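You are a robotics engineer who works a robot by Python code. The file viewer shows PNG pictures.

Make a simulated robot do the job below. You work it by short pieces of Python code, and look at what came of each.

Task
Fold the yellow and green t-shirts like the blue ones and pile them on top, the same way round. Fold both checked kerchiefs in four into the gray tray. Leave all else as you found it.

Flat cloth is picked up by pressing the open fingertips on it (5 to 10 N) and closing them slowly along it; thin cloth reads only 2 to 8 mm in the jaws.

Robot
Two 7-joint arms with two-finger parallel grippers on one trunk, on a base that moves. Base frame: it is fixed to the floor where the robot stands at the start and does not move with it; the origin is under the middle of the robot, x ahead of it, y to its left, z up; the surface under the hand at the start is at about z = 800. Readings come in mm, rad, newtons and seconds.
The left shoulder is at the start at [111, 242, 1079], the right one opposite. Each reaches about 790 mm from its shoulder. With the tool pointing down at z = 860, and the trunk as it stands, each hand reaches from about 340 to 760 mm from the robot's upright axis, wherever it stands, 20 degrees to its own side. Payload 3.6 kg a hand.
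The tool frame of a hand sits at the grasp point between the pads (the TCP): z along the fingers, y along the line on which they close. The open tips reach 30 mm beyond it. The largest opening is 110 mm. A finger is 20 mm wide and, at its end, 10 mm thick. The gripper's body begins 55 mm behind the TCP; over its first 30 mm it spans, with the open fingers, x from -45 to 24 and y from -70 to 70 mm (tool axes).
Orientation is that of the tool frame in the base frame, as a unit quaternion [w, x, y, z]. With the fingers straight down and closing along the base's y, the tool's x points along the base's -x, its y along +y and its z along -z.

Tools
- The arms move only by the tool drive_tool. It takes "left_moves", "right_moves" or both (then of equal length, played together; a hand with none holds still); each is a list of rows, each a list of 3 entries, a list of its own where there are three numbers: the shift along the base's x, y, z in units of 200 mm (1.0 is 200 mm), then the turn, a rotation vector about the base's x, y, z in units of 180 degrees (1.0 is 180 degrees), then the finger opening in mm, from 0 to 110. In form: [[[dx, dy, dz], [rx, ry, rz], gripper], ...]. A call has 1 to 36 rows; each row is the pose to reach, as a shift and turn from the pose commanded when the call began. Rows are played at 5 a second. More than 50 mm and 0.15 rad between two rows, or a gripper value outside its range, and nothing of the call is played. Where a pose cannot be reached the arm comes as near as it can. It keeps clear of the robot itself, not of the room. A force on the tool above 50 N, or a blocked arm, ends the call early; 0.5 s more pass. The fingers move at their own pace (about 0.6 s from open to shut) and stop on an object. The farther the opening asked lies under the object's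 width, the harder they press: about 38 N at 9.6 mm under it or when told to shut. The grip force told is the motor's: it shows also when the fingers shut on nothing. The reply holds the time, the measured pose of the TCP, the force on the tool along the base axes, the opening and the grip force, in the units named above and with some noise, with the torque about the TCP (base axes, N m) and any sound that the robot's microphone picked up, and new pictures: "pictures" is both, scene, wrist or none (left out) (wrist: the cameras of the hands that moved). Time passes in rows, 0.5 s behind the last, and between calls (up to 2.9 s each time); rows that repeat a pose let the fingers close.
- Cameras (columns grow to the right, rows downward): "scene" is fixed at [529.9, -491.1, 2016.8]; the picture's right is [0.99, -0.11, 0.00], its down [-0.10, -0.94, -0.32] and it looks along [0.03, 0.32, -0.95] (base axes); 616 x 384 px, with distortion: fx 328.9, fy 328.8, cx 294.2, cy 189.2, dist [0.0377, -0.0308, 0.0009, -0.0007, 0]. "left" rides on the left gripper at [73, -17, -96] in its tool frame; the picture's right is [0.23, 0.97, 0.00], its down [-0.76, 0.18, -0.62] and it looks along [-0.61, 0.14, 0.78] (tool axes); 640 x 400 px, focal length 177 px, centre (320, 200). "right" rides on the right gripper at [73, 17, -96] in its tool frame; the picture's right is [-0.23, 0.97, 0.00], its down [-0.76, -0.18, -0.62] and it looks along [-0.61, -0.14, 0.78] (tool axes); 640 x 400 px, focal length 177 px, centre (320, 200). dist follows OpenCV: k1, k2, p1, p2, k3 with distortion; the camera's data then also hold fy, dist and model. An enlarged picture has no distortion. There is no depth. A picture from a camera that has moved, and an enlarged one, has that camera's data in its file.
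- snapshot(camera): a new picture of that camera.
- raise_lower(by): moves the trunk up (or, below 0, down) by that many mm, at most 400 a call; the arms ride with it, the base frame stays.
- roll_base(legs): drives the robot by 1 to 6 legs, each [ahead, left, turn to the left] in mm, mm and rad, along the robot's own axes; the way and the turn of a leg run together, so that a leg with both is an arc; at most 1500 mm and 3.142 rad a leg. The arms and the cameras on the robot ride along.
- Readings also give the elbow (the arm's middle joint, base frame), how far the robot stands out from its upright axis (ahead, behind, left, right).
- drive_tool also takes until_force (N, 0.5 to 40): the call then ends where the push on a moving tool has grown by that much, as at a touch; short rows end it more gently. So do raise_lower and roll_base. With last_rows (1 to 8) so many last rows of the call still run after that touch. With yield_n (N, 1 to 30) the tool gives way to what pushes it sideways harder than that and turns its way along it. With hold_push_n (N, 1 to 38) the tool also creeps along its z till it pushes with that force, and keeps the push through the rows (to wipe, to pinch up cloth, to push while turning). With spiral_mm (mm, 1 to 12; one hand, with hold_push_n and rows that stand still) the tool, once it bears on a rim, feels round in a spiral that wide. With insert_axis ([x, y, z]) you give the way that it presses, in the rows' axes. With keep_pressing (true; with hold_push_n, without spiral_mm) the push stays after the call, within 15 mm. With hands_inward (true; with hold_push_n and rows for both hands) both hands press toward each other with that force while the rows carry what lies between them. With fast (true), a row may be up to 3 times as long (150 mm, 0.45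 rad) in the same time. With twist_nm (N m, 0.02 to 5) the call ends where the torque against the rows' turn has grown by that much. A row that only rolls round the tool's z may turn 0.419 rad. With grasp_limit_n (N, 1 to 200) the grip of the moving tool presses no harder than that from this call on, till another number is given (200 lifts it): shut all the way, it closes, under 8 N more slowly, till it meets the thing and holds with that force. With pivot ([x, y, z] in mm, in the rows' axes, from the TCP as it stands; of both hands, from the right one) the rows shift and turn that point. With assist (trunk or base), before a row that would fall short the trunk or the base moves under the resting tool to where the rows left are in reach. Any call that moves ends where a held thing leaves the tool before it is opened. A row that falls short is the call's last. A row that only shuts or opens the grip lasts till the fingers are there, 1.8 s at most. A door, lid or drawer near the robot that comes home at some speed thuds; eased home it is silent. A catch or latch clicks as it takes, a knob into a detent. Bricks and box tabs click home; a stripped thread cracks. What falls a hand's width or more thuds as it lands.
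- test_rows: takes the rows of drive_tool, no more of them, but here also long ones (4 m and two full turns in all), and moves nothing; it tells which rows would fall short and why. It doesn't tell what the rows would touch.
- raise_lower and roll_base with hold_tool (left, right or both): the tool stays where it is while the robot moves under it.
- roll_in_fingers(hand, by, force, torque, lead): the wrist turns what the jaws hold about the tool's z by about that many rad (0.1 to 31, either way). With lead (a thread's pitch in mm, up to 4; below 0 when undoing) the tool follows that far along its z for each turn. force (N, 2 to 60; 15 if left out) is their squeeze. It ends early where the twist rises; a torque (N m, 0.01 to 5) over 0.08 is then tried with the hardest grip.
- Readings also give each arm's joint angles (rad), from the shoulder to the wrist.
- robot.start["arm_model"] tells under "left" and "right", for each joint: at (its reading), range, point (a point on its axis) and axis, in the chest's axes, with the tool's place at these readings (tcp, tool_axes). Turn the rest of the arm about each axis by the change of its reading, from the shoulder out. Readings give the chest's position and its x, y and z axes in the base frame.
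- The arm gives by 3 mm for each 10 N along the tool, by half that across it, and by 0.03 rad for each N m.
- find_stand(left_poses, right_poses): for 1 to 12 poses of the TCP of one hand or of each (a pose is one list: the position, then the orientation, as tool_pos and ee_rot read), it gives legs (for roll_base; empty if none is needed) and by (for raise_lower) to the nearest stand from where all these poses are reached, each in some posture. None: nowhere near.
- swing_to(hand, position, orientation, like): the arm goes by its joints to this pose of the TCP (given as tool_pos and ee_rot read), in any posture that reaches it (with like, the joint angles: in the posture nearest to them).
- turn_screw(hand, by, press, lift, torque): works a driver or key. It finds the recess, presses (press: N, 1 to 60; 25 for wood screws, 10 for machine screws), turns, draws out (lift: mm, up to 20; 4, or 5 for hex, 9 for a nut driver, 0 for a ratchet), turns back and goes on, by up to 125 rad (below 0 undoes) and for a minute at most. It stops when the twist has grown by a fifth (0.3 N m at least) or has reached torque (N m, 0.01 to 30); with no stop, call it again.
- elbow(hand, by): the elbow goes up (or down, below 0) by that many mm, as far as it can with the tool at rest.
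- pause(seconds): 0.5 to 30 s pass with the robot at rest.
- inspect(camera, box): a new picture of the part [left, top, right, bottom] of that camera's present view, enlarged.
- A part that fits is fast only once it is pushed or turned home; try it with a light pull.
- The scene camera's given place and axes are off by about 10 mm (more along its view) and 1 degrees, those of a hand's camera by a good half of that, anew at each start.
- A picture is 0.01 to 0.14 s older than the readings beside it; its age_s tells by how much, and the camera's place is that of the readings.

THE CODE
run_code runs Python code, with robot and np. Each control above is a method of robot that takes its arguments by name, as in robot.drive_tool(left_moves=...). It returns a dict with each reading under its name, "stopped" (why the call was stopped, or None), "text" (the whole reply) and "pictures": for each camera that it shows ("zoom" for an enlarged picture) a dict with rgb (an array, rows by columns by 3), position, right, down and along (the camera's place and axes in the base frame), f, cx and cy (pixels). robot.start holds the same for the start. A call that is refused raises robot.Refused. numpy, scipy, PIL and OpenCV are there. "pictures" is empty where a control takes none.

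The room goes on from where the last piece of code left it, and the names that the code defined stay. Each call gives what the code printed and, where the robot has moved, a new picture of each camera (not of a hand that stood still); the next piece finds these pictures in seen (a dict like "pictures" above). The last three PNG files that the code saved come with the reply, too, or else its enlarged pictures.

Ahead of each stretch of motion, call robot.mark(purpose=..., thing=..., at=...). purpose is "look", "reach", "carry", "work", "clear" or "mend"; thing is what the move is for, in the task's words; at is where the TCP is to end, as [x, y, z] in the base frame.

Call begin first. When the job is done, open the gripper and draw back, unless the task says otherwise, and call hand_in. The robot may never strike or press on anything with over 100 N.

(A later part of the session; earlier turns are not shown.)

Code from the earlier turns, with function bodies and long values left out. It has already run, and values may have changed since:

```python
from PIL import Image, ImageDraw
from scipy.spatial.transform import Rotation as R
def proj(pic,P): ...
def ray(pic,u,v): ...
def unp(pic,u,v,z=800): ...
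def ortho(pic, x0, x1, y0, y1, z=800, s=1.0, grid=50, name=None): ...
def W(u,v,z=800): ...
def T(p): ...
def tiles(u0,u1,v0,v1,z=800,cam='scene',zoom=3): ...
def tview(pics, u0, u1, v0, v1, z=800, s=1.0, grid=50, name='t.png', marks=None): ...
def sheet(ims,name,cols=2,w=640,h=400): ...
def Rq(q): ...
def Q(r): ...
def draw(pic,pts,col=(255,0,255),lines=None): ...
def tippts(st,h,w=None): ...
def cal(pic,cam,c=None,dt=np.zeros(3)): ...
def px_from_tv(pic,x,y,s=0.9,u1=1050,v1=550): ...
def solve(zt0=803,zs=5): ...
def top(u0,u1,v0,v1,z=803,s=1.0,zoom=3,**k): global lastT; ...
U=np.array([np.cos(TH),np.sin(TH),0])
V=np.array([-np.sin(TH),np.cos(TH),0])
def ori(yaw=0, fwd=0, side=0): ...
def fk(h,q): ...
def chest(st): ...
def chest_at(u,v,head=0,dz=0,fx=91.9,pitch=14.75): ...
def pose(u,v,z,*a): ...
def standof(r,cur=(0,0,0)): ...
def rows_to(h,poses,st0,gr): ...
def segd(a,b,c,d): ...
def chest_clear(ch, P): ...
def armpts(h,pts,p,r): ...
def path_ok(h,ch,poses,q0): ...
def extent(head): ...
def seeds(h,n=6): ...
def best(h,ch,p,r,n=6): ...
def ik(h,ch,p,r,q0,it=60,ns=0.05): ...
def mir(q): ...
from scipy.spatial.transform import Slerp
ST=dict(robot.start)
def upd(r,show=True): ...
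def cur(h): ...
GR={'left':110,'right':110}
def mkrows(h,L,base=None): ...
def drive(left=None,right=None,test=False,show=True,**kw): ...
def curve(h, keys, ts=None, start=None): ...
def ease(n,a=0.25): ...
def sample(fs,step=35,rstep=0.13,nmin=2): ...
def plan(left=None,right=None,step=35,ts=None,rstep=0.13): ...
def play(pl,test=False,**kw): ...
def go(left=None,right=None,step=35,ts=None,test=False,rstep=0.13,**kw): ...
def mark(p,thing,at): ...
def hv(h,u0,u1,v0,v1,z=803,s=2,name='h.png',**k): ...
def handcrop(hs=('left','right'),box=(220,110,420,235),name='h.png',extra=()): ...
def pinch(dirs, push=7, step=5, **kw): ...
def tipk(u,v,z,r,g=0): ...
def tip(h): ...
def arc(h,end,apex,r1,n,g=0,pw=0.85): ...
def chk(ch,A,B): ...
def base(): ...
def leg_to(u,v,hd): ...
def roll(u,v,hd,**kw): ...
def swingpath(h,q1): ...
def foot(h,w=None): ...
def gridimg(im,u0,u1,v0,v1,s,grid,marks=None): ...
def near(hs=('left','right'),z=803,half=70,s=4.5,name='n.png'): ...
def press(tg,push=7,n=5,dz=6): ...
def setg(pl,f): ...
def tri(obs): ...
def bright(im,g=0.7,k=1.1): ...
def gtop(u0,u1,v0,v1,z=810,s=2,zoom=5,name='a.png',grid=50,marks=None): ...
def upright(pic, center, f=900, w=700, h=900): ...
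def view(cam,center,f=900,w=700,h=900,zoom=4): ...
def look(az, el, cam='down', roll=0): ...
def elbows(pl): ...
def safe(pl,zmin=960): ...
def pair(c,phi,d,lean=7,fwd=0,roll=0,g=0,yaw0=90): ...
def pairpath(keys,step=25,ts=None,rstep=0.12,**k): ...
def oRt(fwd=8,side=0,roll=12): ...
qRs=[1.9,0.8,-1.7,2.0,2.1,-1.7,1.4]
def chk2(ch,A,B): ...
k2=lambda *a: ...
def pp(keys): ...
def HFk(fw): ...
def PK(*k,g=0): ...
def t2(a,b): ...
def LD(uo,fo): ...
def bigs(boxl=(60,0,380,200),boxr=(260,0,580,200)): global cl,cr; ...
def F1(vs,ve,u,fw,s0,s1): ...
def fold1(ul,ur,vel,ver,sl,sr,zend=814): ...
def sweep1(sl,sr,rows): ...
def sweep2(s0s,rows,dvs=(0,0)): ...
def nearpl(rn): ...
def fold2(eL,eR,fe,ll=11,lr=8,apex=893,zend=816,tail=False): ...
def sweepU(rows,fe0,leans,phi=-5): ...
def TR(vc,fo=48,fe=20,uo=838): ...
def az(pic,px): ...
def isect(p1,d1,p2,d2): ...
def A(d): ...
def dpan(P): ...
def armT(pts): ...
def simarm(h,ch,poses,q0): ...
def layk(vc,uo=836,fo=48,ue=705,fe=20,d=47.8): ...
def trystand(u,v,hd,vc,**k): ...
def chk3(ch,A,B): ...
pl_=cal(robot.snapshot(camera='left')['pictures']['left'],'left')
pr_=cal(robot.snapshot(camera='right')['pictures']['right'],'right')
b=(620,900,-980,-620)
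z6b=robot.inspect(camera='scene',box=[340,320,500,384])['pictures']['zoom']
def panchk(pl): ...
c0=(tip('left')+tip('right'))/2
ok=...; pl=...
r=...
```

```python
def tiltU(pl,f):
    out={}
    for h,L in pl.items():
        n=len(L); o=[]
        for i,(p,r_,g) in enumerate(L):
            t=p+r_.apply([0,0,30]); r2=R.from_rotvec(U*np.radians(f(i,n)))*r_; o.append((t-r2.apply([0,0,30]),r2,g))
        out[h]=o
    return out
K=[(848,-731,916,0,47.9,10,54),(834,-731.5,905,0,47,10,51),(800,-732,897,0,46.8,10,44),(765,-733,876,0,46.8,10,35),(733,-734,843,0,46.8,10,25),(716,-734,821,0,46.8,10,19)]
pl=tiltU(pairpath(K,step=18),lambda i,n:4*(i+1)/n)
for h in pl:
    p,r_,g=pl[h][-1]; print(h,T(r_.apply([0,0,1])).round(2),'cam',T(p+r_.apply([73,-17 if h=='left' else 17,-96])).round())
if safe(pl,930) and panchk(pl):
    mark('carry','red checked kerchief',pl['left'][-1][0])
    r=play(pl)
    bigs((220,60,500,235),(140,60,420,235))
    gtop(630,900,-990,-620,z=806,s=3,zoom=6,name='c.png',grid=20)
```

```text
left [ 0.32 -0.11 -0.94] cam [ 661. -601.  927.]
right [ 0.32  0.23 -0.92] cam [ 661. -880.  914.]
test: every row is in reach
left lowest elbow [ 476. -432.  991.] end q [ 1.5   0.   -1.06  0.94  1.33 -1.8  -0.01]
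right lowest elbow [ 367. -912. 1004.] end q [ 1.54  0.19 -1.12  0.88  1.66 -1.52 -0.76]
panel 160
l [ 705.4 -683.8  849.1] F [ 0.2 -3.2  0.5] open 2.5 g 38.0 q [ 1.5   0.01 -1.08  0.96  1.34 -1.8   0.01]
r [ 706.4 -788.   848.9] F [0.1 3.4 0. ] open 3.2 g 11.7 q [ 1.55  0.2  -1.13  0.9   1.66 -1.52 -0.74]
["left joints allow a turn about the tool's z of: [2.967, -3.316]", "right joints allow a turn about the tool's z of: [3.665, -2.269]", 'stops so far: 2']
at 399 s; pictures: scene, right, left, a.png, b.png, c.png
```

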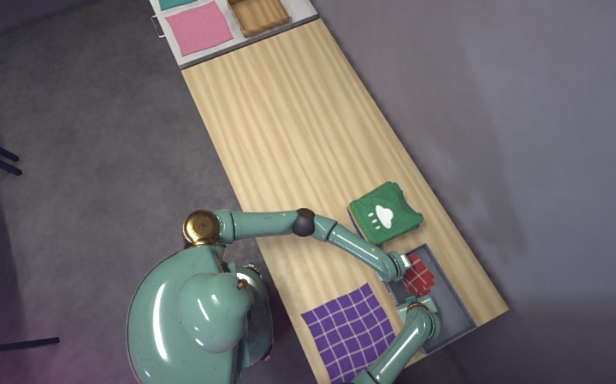

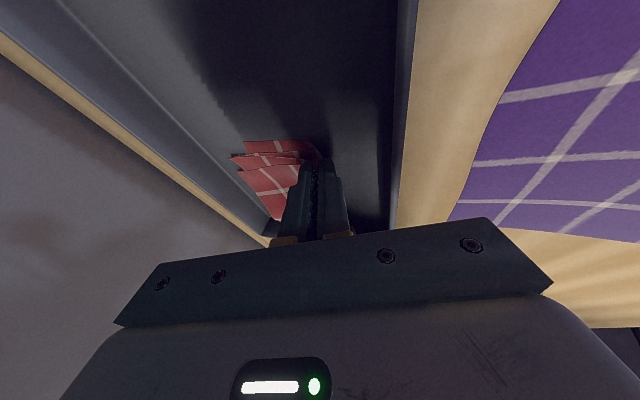

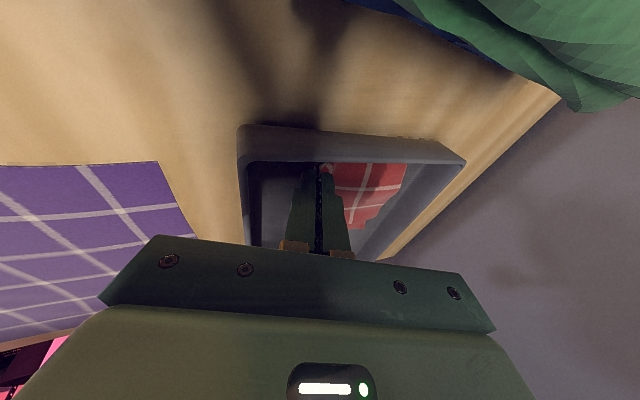

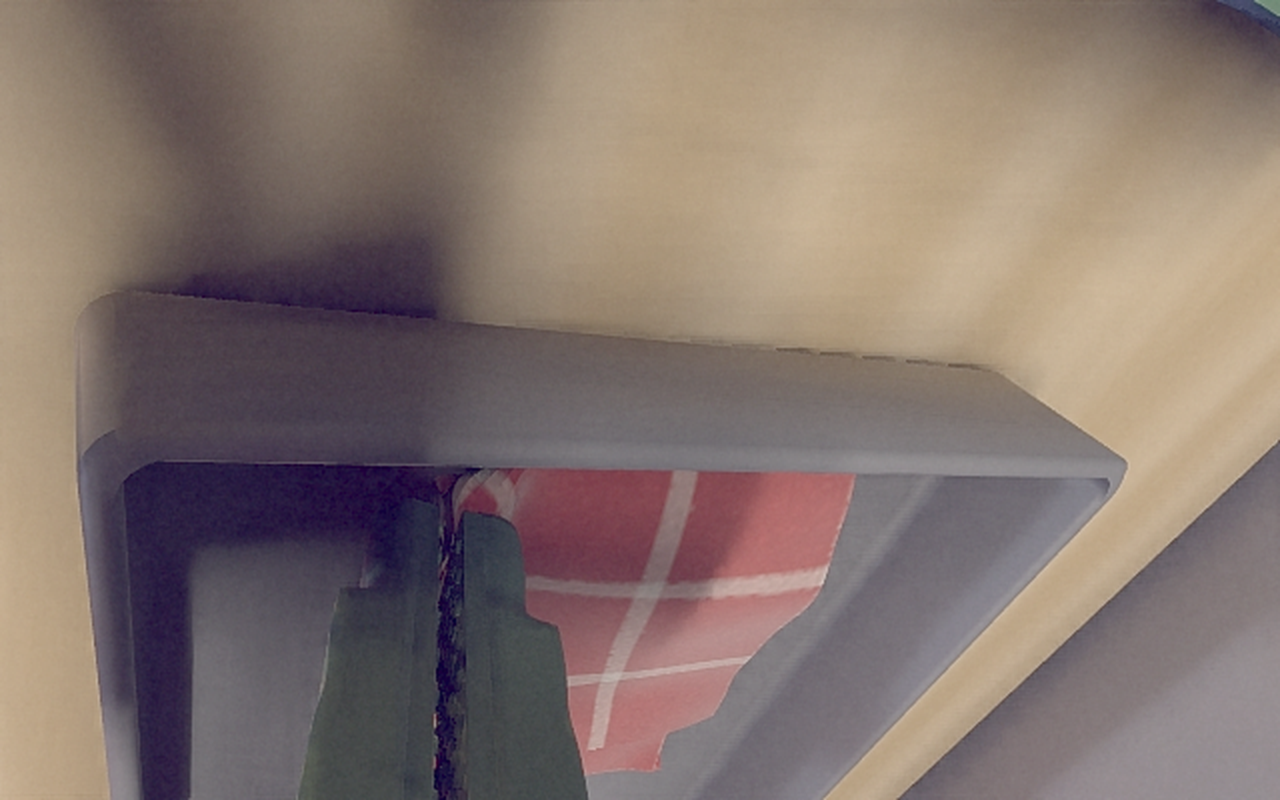

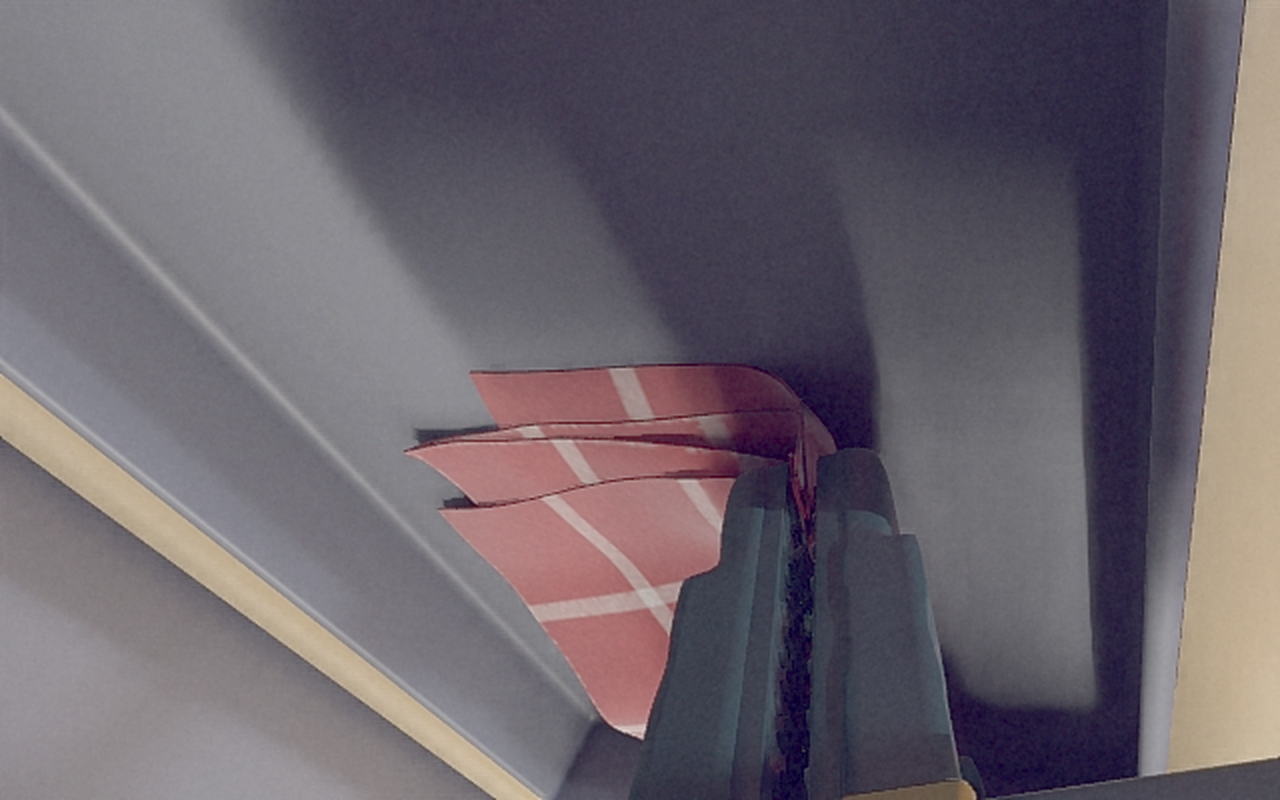

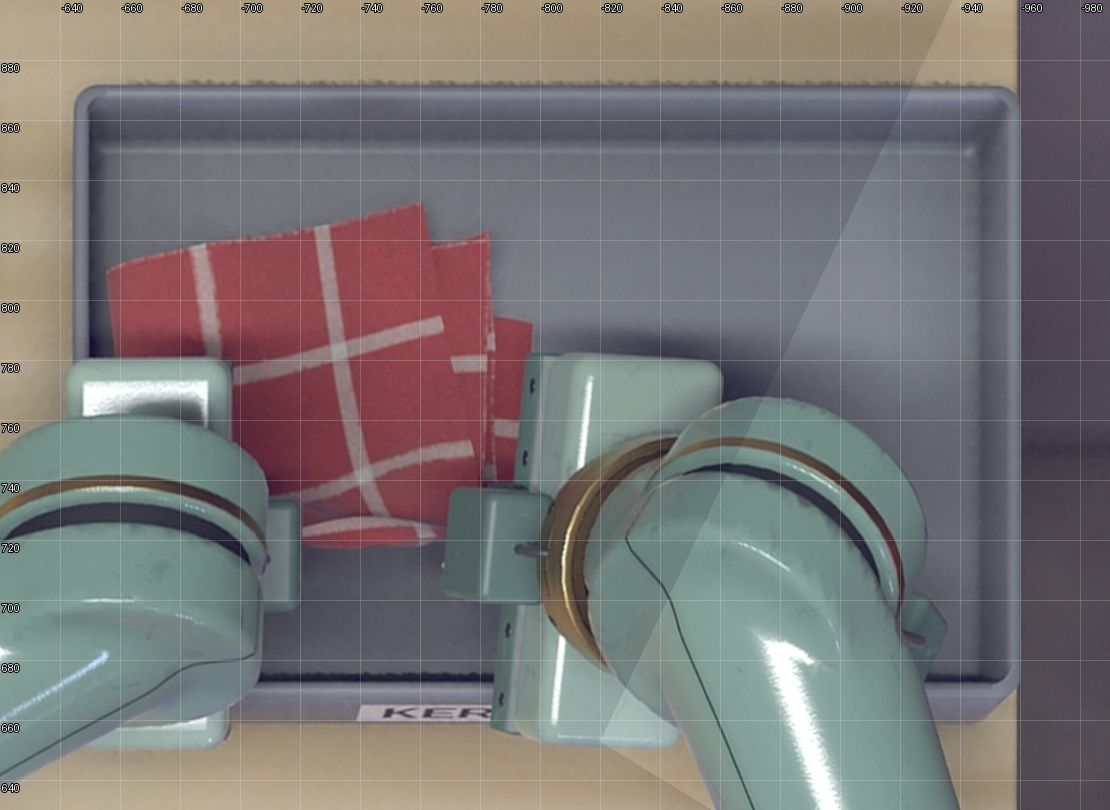

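```python
def relU(hs,rows):
    out={}
    for h in hs:
        t=tip(h); r0=cur(h)[1]; L=[]
        for du,zf,df,g in rows:
            r_=R.from_rotvec(np.radians(df)*V)*r0; y=r_.apply([0,1,0]); y=y*np.sign(y@U)
            p=W(t[0]+1.5+du,t[1],zf)-y*max(g,3)/2
            L.append((p-r_.apply([0,0,30]),r_,g))
        out[h]=L
    return out
s_=relU(('left','right'),[(0,821,2,14),(-1,821,5,14),(-7,820,9,14),(-13,822,12,14),(-16,836,13,14),(-18,862,13,16)])
for h in s_:
    p,r_,g=s_[h][3]; print(h,'near finger at rim height',T(p+r_.apply([0,0,12]))[0]-7-14)
fl=curve('left',[tipk(660,-676,900,ori(-82,5,-5),18),tipk(570,-660,915,ori(-60,3,-3),18)],ts=[0.4,1],start=s_['left'][-1])
fr=curve('right',[tipk(665,-782,900,ori(82,6,12),18),tipk(600,-790,915,ori(60,6,8),18)],ts=[0.4,1],start=s_['right'][-1])
o=sample([fl,fr],32,0.13)
pl={'left':s_['left']+o[0],'right':s_['right']+o[1]}
if safe(pl,930) and panchk(pl):
    mark('clear','red checked kerchief',pl['left'][-1][0])
    r=play(pl)
    gtop(630,900,-990,-620,z=808,s=3,zoom=6,name='c.png',grid=20)
```

```text
left near finger at rim height 673.6182418306852
right near finger at rim height 674.4969020957022
test: every row is in reach
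left lowest elbow [ 477. -431.  991.] end q [ 1.68  0.18 -1.18  1.47  2.21 -2.36  1.27]
right lowest elbow [ 368. -911. 1005.] end q [ 1.74  0.42 -1.25  1.38  2.16 -2.04  0.34]
panel 127
l [ 569.5 -657.   944.3] F [ 0.1 -0.1  0.4] open 17.5 g 0.1 q [ 1.7   0.19 -1.21  1.47  2.21 -2.32  1.25]
r [ 596.7 -795.2  944.4] F [ 0.2 -0.5  0. ] open 17.2 g 0.1 q [ 1.75  0.43 -1.28  1.39  2.16 -2.02  0.34]
["left joints allow a turn about the tool's z of: [4.538, -2.618]", "right joints allow a turn about the tool's z of: [3.316, -3.665]", 'stops so far: 2']
at 403 s; pictures: scene, right, left, c.png
```

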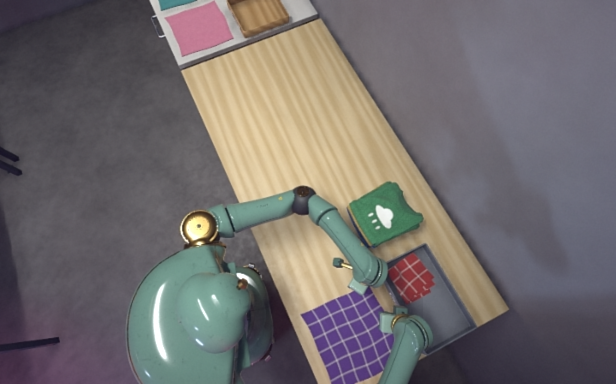

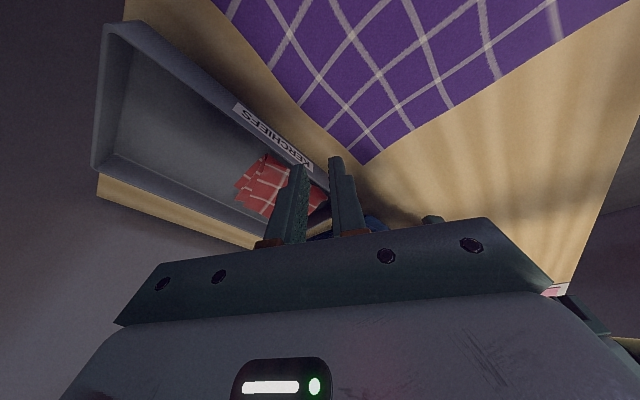

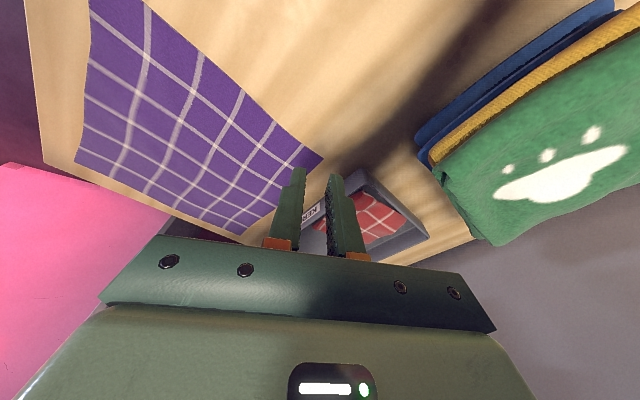

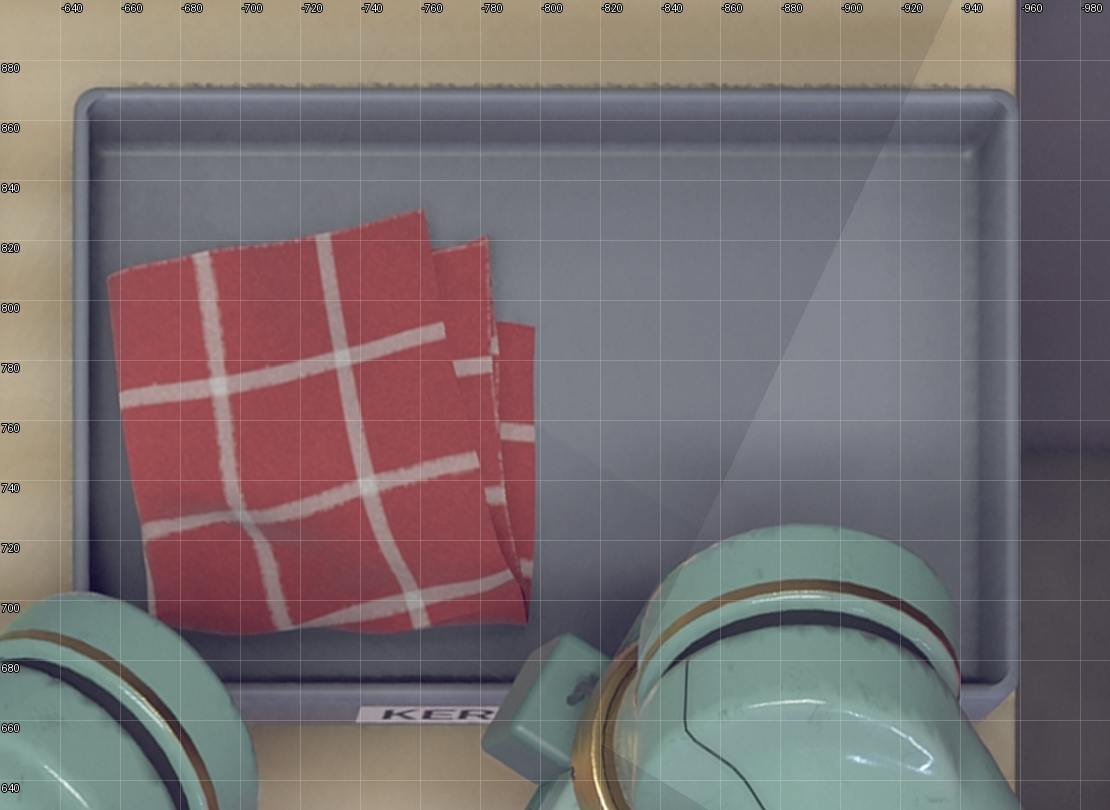

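```python
rl,rr=ori(-1.5,-3,0),ori(-1.5,4,0)
pl=plan(left=[tipk(440,-670,890,ori(-25,0,-1),15),tipk(372,-679,850,ori(-6,-3,0),15),tipk(360,-680,818,rl,15)],
        right=[tipk(610,-740,895,ori(28,5,4),15),tipk(597,-697,852,ori(5,4,1),15),tipk(592,-689,818,rr,15)],ts=[0.5,0.85,1],step=34)
if safe(pl,930) and panchk(pl):
    mark('reach','purple checked kerchief',pl['left'][-1][0])
    r=play(pl); near(z=801,half=50,s=6.3)
    print(tip('left'),tip('right'),ST['left_opening'],ST['right_opening'])
```

```text
test: every row is in reach
left lowest elbow [ 492. -417. 1049.] end q [ 1.74  0.07 -1.63  1.94  2.09 -1.84  2.65]
right lowest elbow [ 380. -900. 1057.] end q [ 1.76  0.16 -1.61  1.3   2.01 -1.77  1.5 ]
panel 130
l [ 361.2 -680.7  848.8] F [-0.1 -0.2  0.4] open 14.5 g 0.0 q [ 1.74  0.07 -1.63  1.94  2.09 -1.84  2.66]
r [ 590.  -688.6  848.5] F [ 0.1 -0.3  0.3] open 14.2 g 0.0 q [ 1.76  0.16 -1.61  1.3   2.01 -1.76  1.5 ]
["left joints allow a turn about the tool's z of: [6.109, -1.396]", "right joints allow a turn about the tool's z of: [2.094, -4.712]", 'stops so far: 2']
[ 359.666 -680.664  818.838] [ 591.994 -688.444  818.57 ] 14.5 14.2
at 405 s; pictures: scene, right, left, n.png
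```

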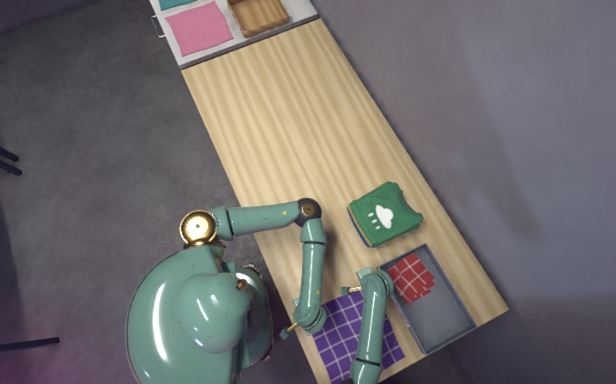

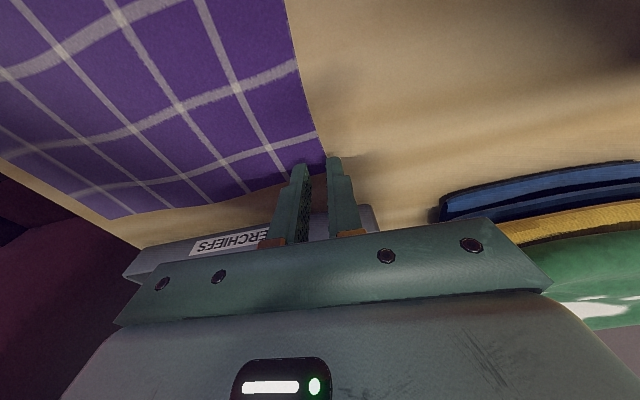

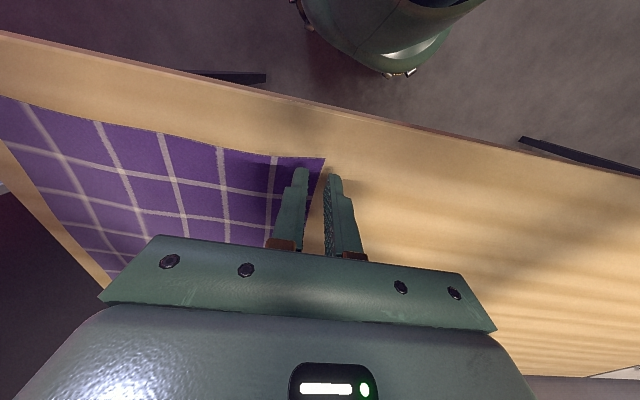

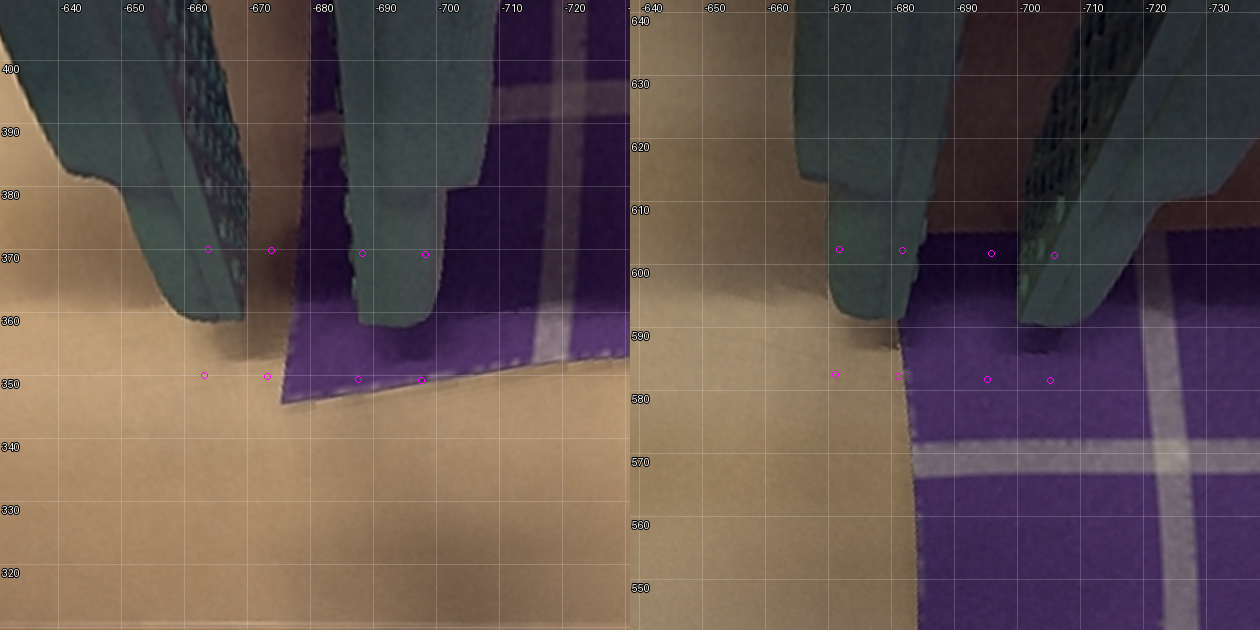

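```python
GR['left']=14.5;GR['right']=14.2
mark('reach','purple checked kerchief',W(360,-681,830))
r=press({'left':(358.5,-681,799,rl),'right':(592.5,-685,799,rr)})
print(tip('left'),tip('right'))
mark('work','purple checked kerchief',W(360,-670,855))
r=pinch({'left':-V,'right':-V},step=3.6)
a,b=tip('left'),tip('right'); print(a,b)
r=drive(left=[tipk(a[0],a[1]+1,811,rl),tipk(a[0],a[1]+8,824,rl)],right=[tipk(b[0],b[1]+1,811,rr),tipk(b[0],b[1]+8,824,rr)])
handcrop(box=(230,110,400,216))
```

```text
l [ 359.1 -680.1  829.3] F [1.8 0.7 7.2] open 14.2 g 0.1 q [ 1.69  0.07 -1.66  1.93  2.02 -1.81  2.64]
r [ 590.7 -685.4  829.2] F [ 0.4 -1.   9. ] open 14.2 g 0.3 q [ 1.73  0.13 -1.62  1.27  1.97 -1.74  1.48]
["left joints allow a turn about the tool's z of: [6.109, -1.222]", "right joints allow a turn about the tool's z of: [2.094, -4.538]", 'stops so far: 2']
[ 357.499 -680.341  799.342] [ 592.715 -685.578  799.266]
l [ 359.1 -685.   829.5] F [0.5 1.8 7.2] open 0.0 g 12.0 q [ 1.7   0.05 -1.66  1.92  2.02 -1.81  2.64]
r [ 590.2 -689.   829.3] F [1.1 1.3 7.7] open 0.0 g 12.8 q [ 1.72  0.15 -1.62  1.28  1.97 -1.73  1.48]
["left joints allow a turn about the tool's z of: [6.109, -1.222]", "right joints allow a turn about the tool's z of: [2.094, -4.538]", 'stops so far: 2']
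[ 357.63  -685.209  799.535] [ 592.291 -689.102  799.371]
STOPPED: stopped in row 2 (left hand): the held thing left the tool; the commanded pose is now the measured one
l [ 359.  -677.7  851.8] F [-0.1  0.1  0.2] open 0.0 g 11.0 q [ 1.75  0.08 -1.64  1.95  2.09 -1.82  2.65]
r [ 590.5 -681.7  851. ] F [ 0.4 -0.   0.2] open 0.0 g 13.0 q [ 1.77  0.13 -1.61  1.29  2.02 -1.77  1.5 ]
["left joints allow a turn about the tool's z of: [6.109, -1.396]", "right joints allow a turn about the tool's z of: [2.094, -4.712]", 'stops so far: 2', 'stopped in row 2 (left hand): the held thing left the tool; the commanded pose is now the measured one']
at 409 s; pictures: scene, right, left, h.png
```

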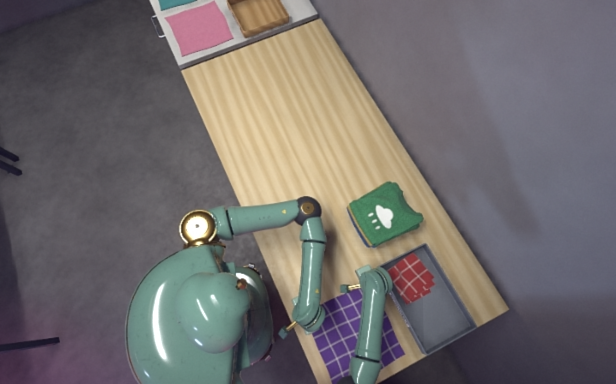

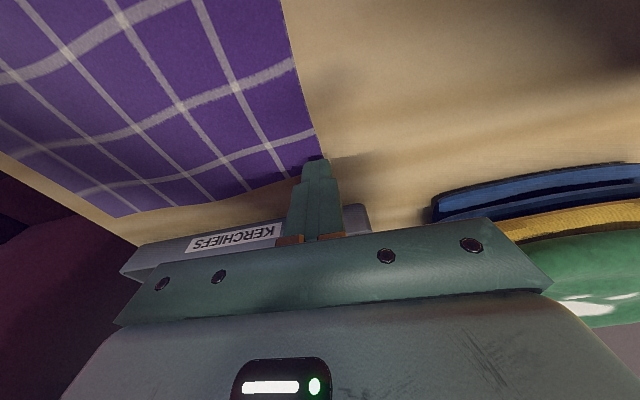

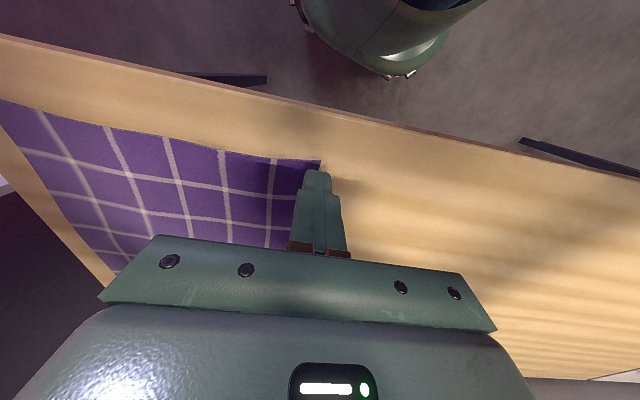

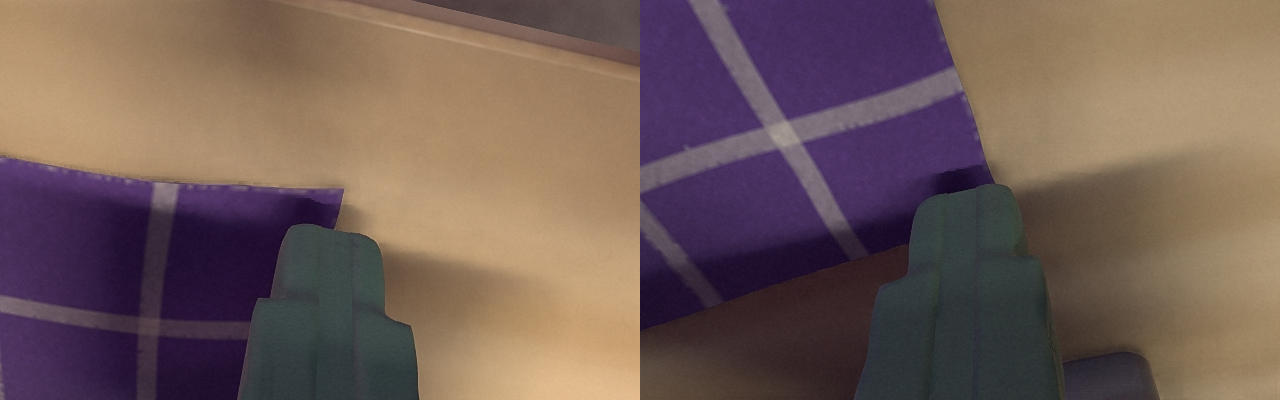

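```python
near(z=801,half=50,s=6.3)
```

```text
at 409 s; pictures: n.png
```

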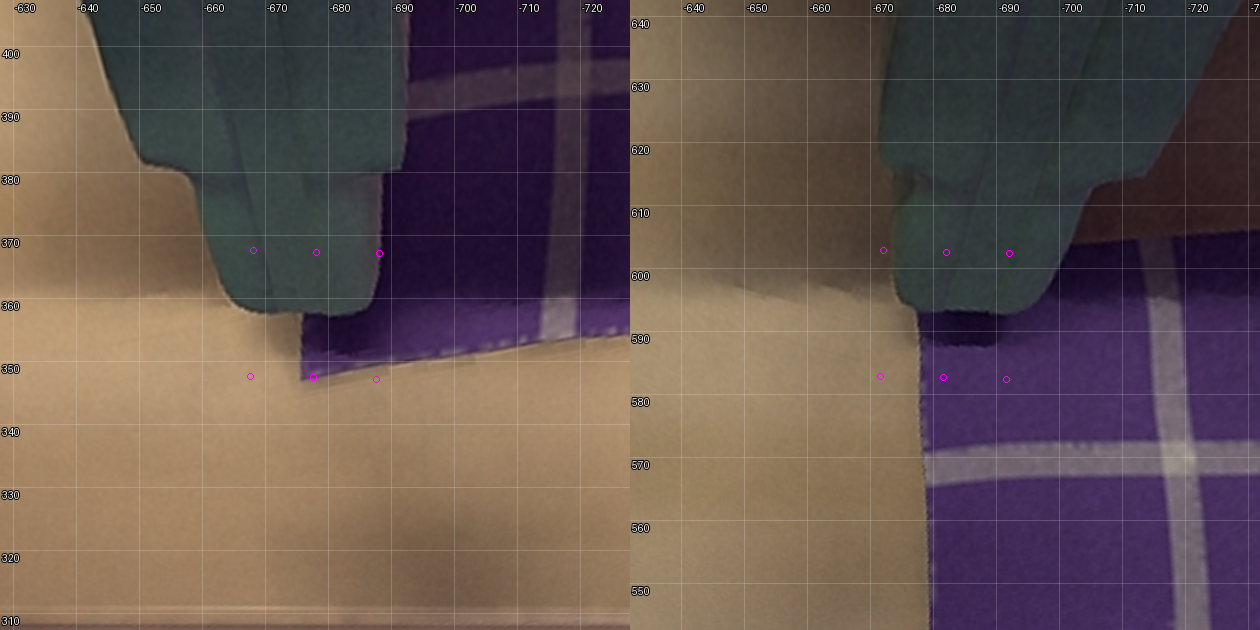

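```python
rl,rr=ori(-1.5,-4,0),ori(-1.5,7,0)
mark('mend','purple checked kerchief',W(362,-697,830))
r=drive(left=[tipk(359,-683,818,rl,26),tipk(360,-686,814,rl,26)],right=[tipk(592,-685,818,rr,26),tipk(592,-688,814,rr,26)],show=False)
r=press({'left':(360.5,-686,799,rl),'right':(592,-688,799,rr)})
print(tip('left'),tip('right'))
r=pinch({'left':-V,'right':-V},step=4)
a,b=tip('left'),tip('right'); print(a,b)
handcrop(box=(230,110,400,216))
```

```text
l [ 361.4 -686.3  829.5] F [0.6 0.6 6.8] open 26.0 g 0.0 q [ 1.7   0.06 -1.66  1.9   2.03 -1.79  2.61]
r [ 589.  -687.3  829.7] F [-0.6 -1.1  8.1] open 26.0 g 0.5 q [ 1.72  0.17 -1.62  1.35  1.89 -1.69  1.51]
["left joints allow a turn about the tool's z of: [6.109, -1.396]", "right joints allow a turn about the tool's z of: [1.571, -4.538]", 'stops so far: 2']
[ 359.488 -686.343  799.561] [ 592.811 -687.546  799.942]
l [ 361.8 -696.4  829.6] F [1.4 1.6 6.4] open 1.8 g 32.4 q [ 1.7   0.02 -1.66  1.86  2.04 -1.79  2.6 ]
r [ 588.4 -697.3  829.6] F [-1.2  1.1  5.7] open 1.8 g 31.2 q [ 1.72  0.2  -1.62  1.37  1.9  -1.69  1.5 ]
["left joints allow a turn about the tool's z of: [6.109, -1.222]", "right joints allow a turn about the tool's z of: [1.571, -4.538]", 'stops so far: 2']
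[ 359.911 -696.529  799.661] [ 592.145 -697.22   799.839]
at 413 s; pictures: scene, right, left, h.png
```

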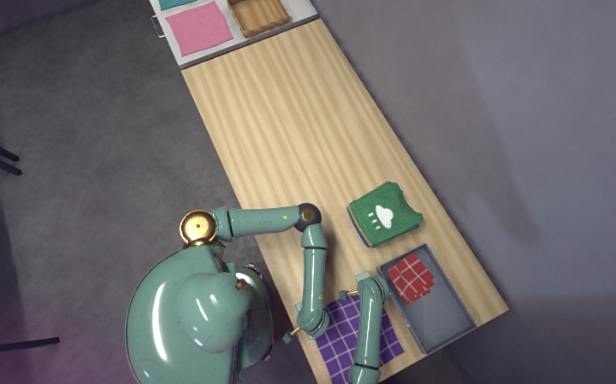

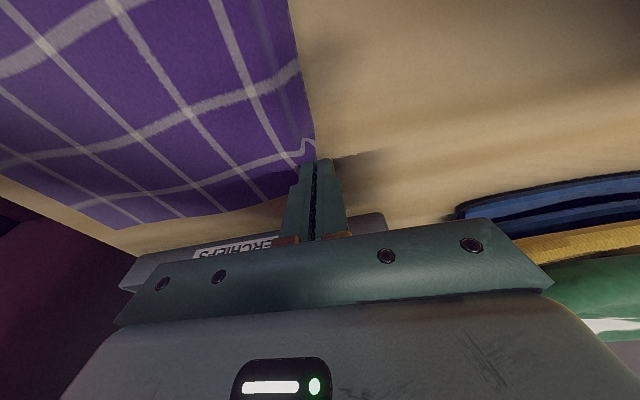

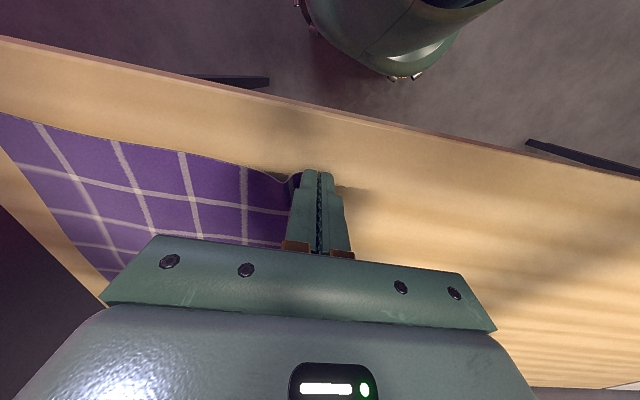

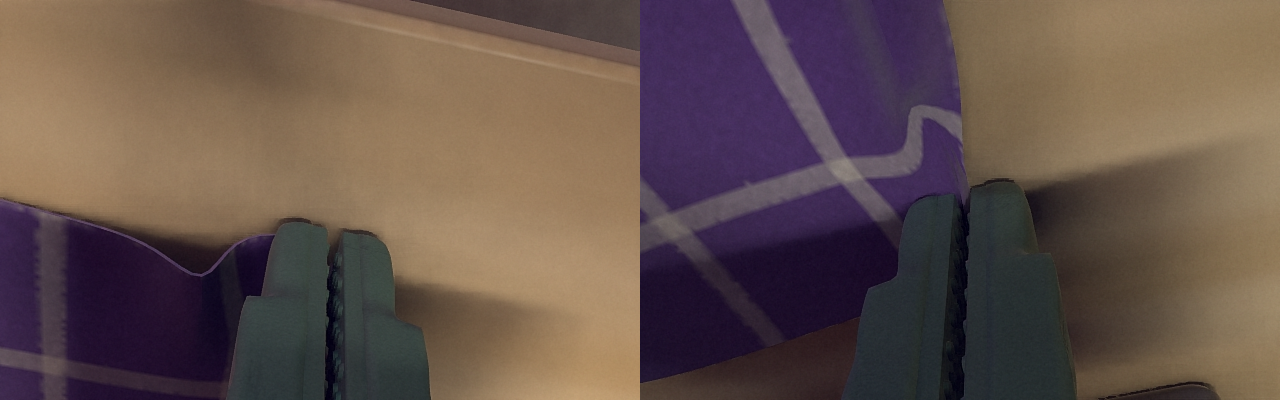

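```python
for ve in (-505,-515,-525):
    pl=plan(left=[tipk(360,-690,818,rl),tipk(361,-640,830,rl),tipk(362,-560,834,rl),tipk(363,ve,842,rl)],right=[tipk(592,-691,818,rr),tipk(592.5,-642,830,ori(-1.5,8,0)),tipk(593.5,-564,834,ori(-1.5,10,0)),tipk(594,ve-5,842,ori(-1.5,11,0))],ts=[0.1,0.35,0.73,1],step=22)
    ok=safe(pl,930) and panchk(pl)
    if ok: break
if ok:
    mark('work','purple checked kerchief',pl['left'][-1][0])
    r=play(pl)
    gtop(300,660,-860,-450,z=801,s=2.4,zoom=5,name='a.png',grid=20)
    pl_=cal(robot.snapshot(camera='left')['pictures']['left'],'left'); pr_=cal(robot.snapshot(camera='right')['pictures']['right'],'right')
    b=(320,640,-800,-480)
    sheet([gridimg(bright(tview([pl_],*b,801,2,name=None),0.75,1.0),*b,2,20,None),gridimg(bright(tview([pr_],*b,801,2,name=None),0.75,1.0),*b,2,20,None)],'b.png',w=640,h=640)
    handcrop(box=(230,110,400,216))
```

```text
test: every row is in reach
left lowest elbow [ 487. -428. 1045.] end q [ 1.81  0.66 -1.63  2.47  2.14 -1.82  2.59]
right lowest elbow [ 374. -912. 1051.] end q [ 1.8  -0.34 -1.61  0.95  1.93 -1.72  1.63]
panel 180
l [ 365.3 -505.8  869. ] F [ 0.9 -0.2 -0.1] open 1.8 g 32.8 q [ 1.81  0.65 -1.65  2.47  2.13 -1.8   2.59]
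r [ 589.1 -511.2  868.7] F [-0.7  0.   0.1] open 1.8 g 31.6 q [ 1.79 -0.34 -1.61  0.95  1.92 -1.73  1.63]
["left joints allow a turn about the tool's z of: [6.283, -0.524]", "right joints allow a turn about the tool's z of: [1.571, -4.538]", 'stops so far: 2']
at 416 s; pictures: scene, right, left, a.png, b.png, h.png
```

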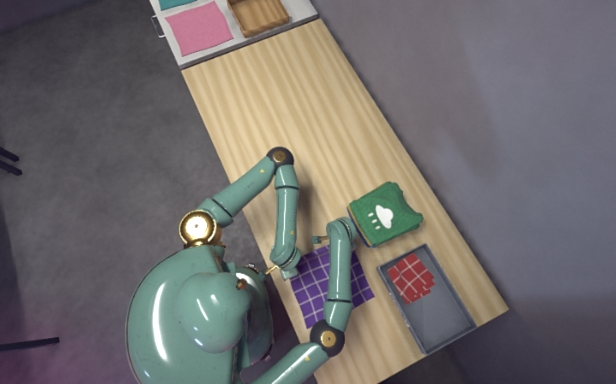

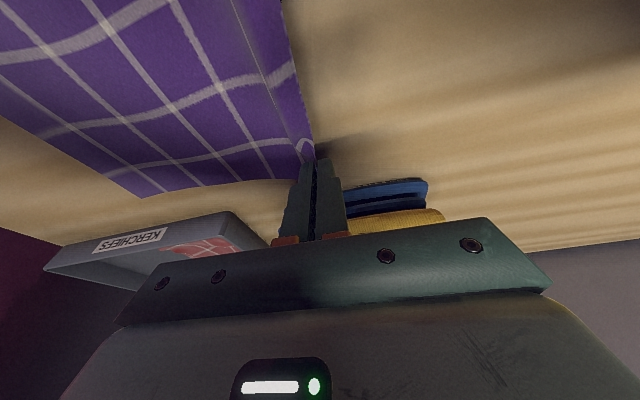

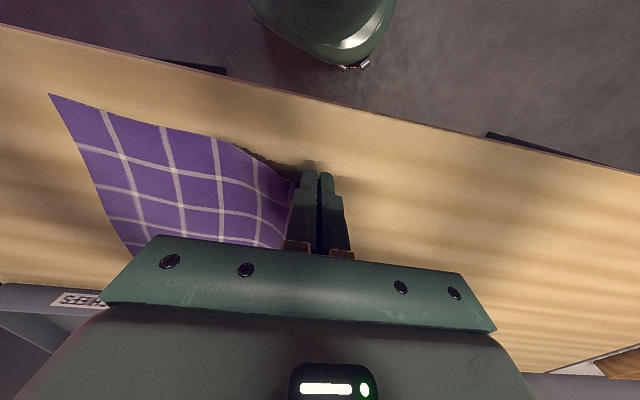

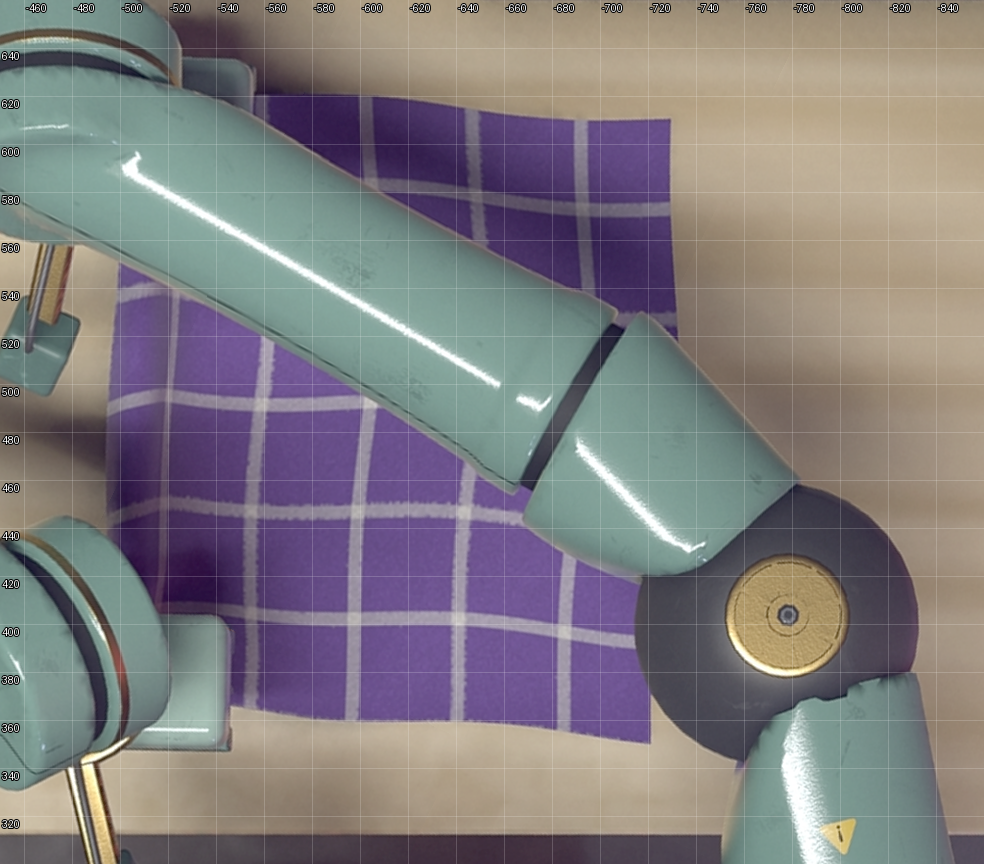

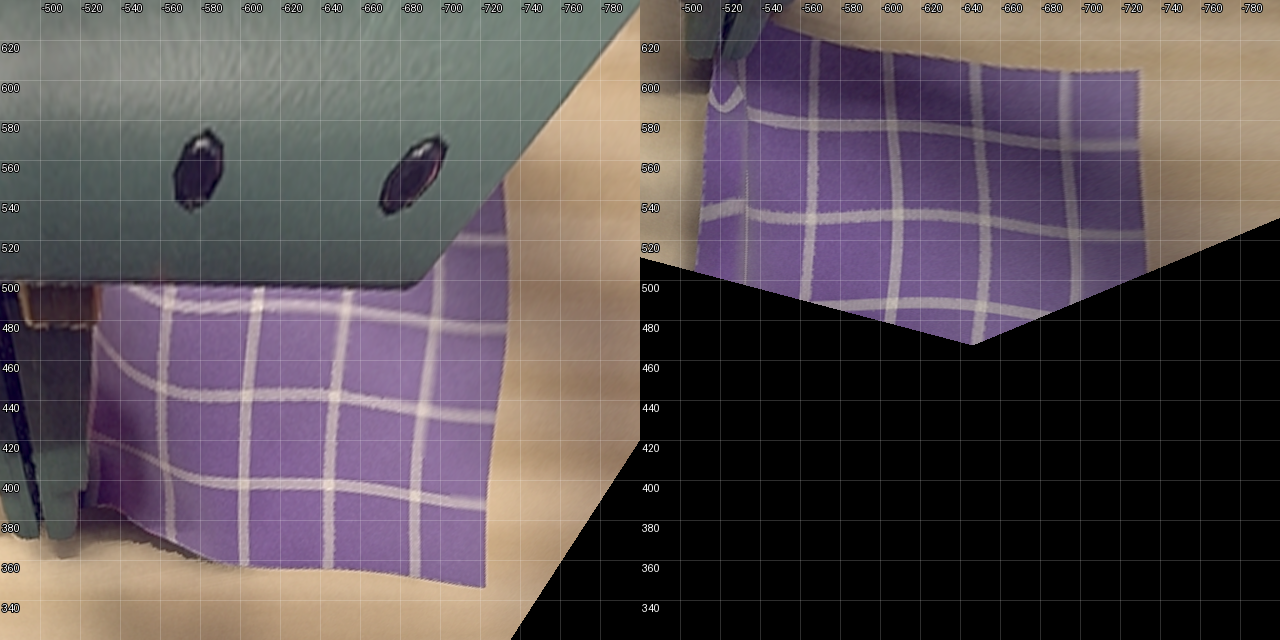

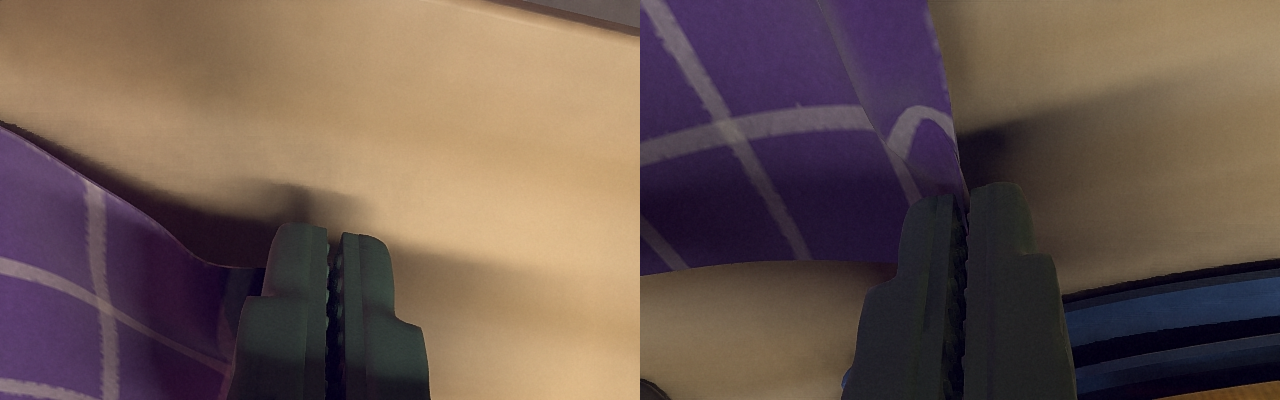

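```python
def fold1(ul,ur,vel,ver,sl,sr,zend=814):
    out={}
    for h,ue,ve,f0,fw,se in(('left',ul,vel,-4,-4,sl),('right',ur,ver,11,6,sr)):
        t=tip(h); ks=[]
        for c,z in ((0.14,868),(0.4,888),(0.62,884),(0.83,860),(0.96,830),(1,zend)):
            ks.append(tipk(t[0]+(ue-t[0])*c,t[1]+(ve-t[1])*c,z,ori(-1.5,f0+(fw-f0)*c,se*c),0))
        out[h]=ks
    return plan(**out,ts=[0.16,0.37,0.56,0.76,0.93,1],step=20)
for sl,sr in ((28,35),(25,32),(20,28),(15,25)):
    pl=fold1(359.5,591.5,-668,-694,sl,sr)
    ext={h:pl[h]+[(pl[h][-1][0]+W(0,-25,0),pl[h][-1][1],0)] for h in pl}
    print(sl,sr,len(pl['left'])); ok=safe(ext,930) and panchk(ext)
    if ok: break
SL=(sl,sr)
if ok:
    mark('work','purple checked kerchief',pl['left'][-1][0])
    r=play(pl)
    near(z=803,half=75,s=4.2)
    handcrop(box=(200,90,440,240))
    gtop(300,660,-800,-550,z=803,s=2.8,zoom=5,name='a.png',grid=20)
    print(tip('left'),tip('right'))
```

```text
28 35 17
test: every row is in reach
left lowest elbow [ 488. -243. 1079.] end q [ 1.91 -0.33 -1.89  1.39  2.65 -2.08  2.57]
right lowest elbow [ 326. -975.  977.] end q [ 1.43  0.47 -1.22  1.38  2.07 -1.46  0.99]
panel 124
l [ 361.1 -682.1  840.2] F [ 1.2 -0.5  0.2] open 1.5 g 32.0 q [ 1.91 -0.25 -1.88  1.52  2.62 -2.06  2.6 ]
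r [ 588.4 -710.9  838. ] F [-1.3 -0.3  0.5] open 1.8 g 31.4 q [ 1.44  0.43 -1.24  1.4   2.03 -1.43  1.03]
["left joints allow a turn about the tool's z of: [6.283, -0.698]", "right joints allow a turn about the tool's z of: [2.618, -4.189]", 'stops so far: 2']
[ 359.137 -668.025  813.757] [ 591.484 -693.822  813.549]
at 420 s; pictures: scene, right, left, n.png, h.png, a.png
```

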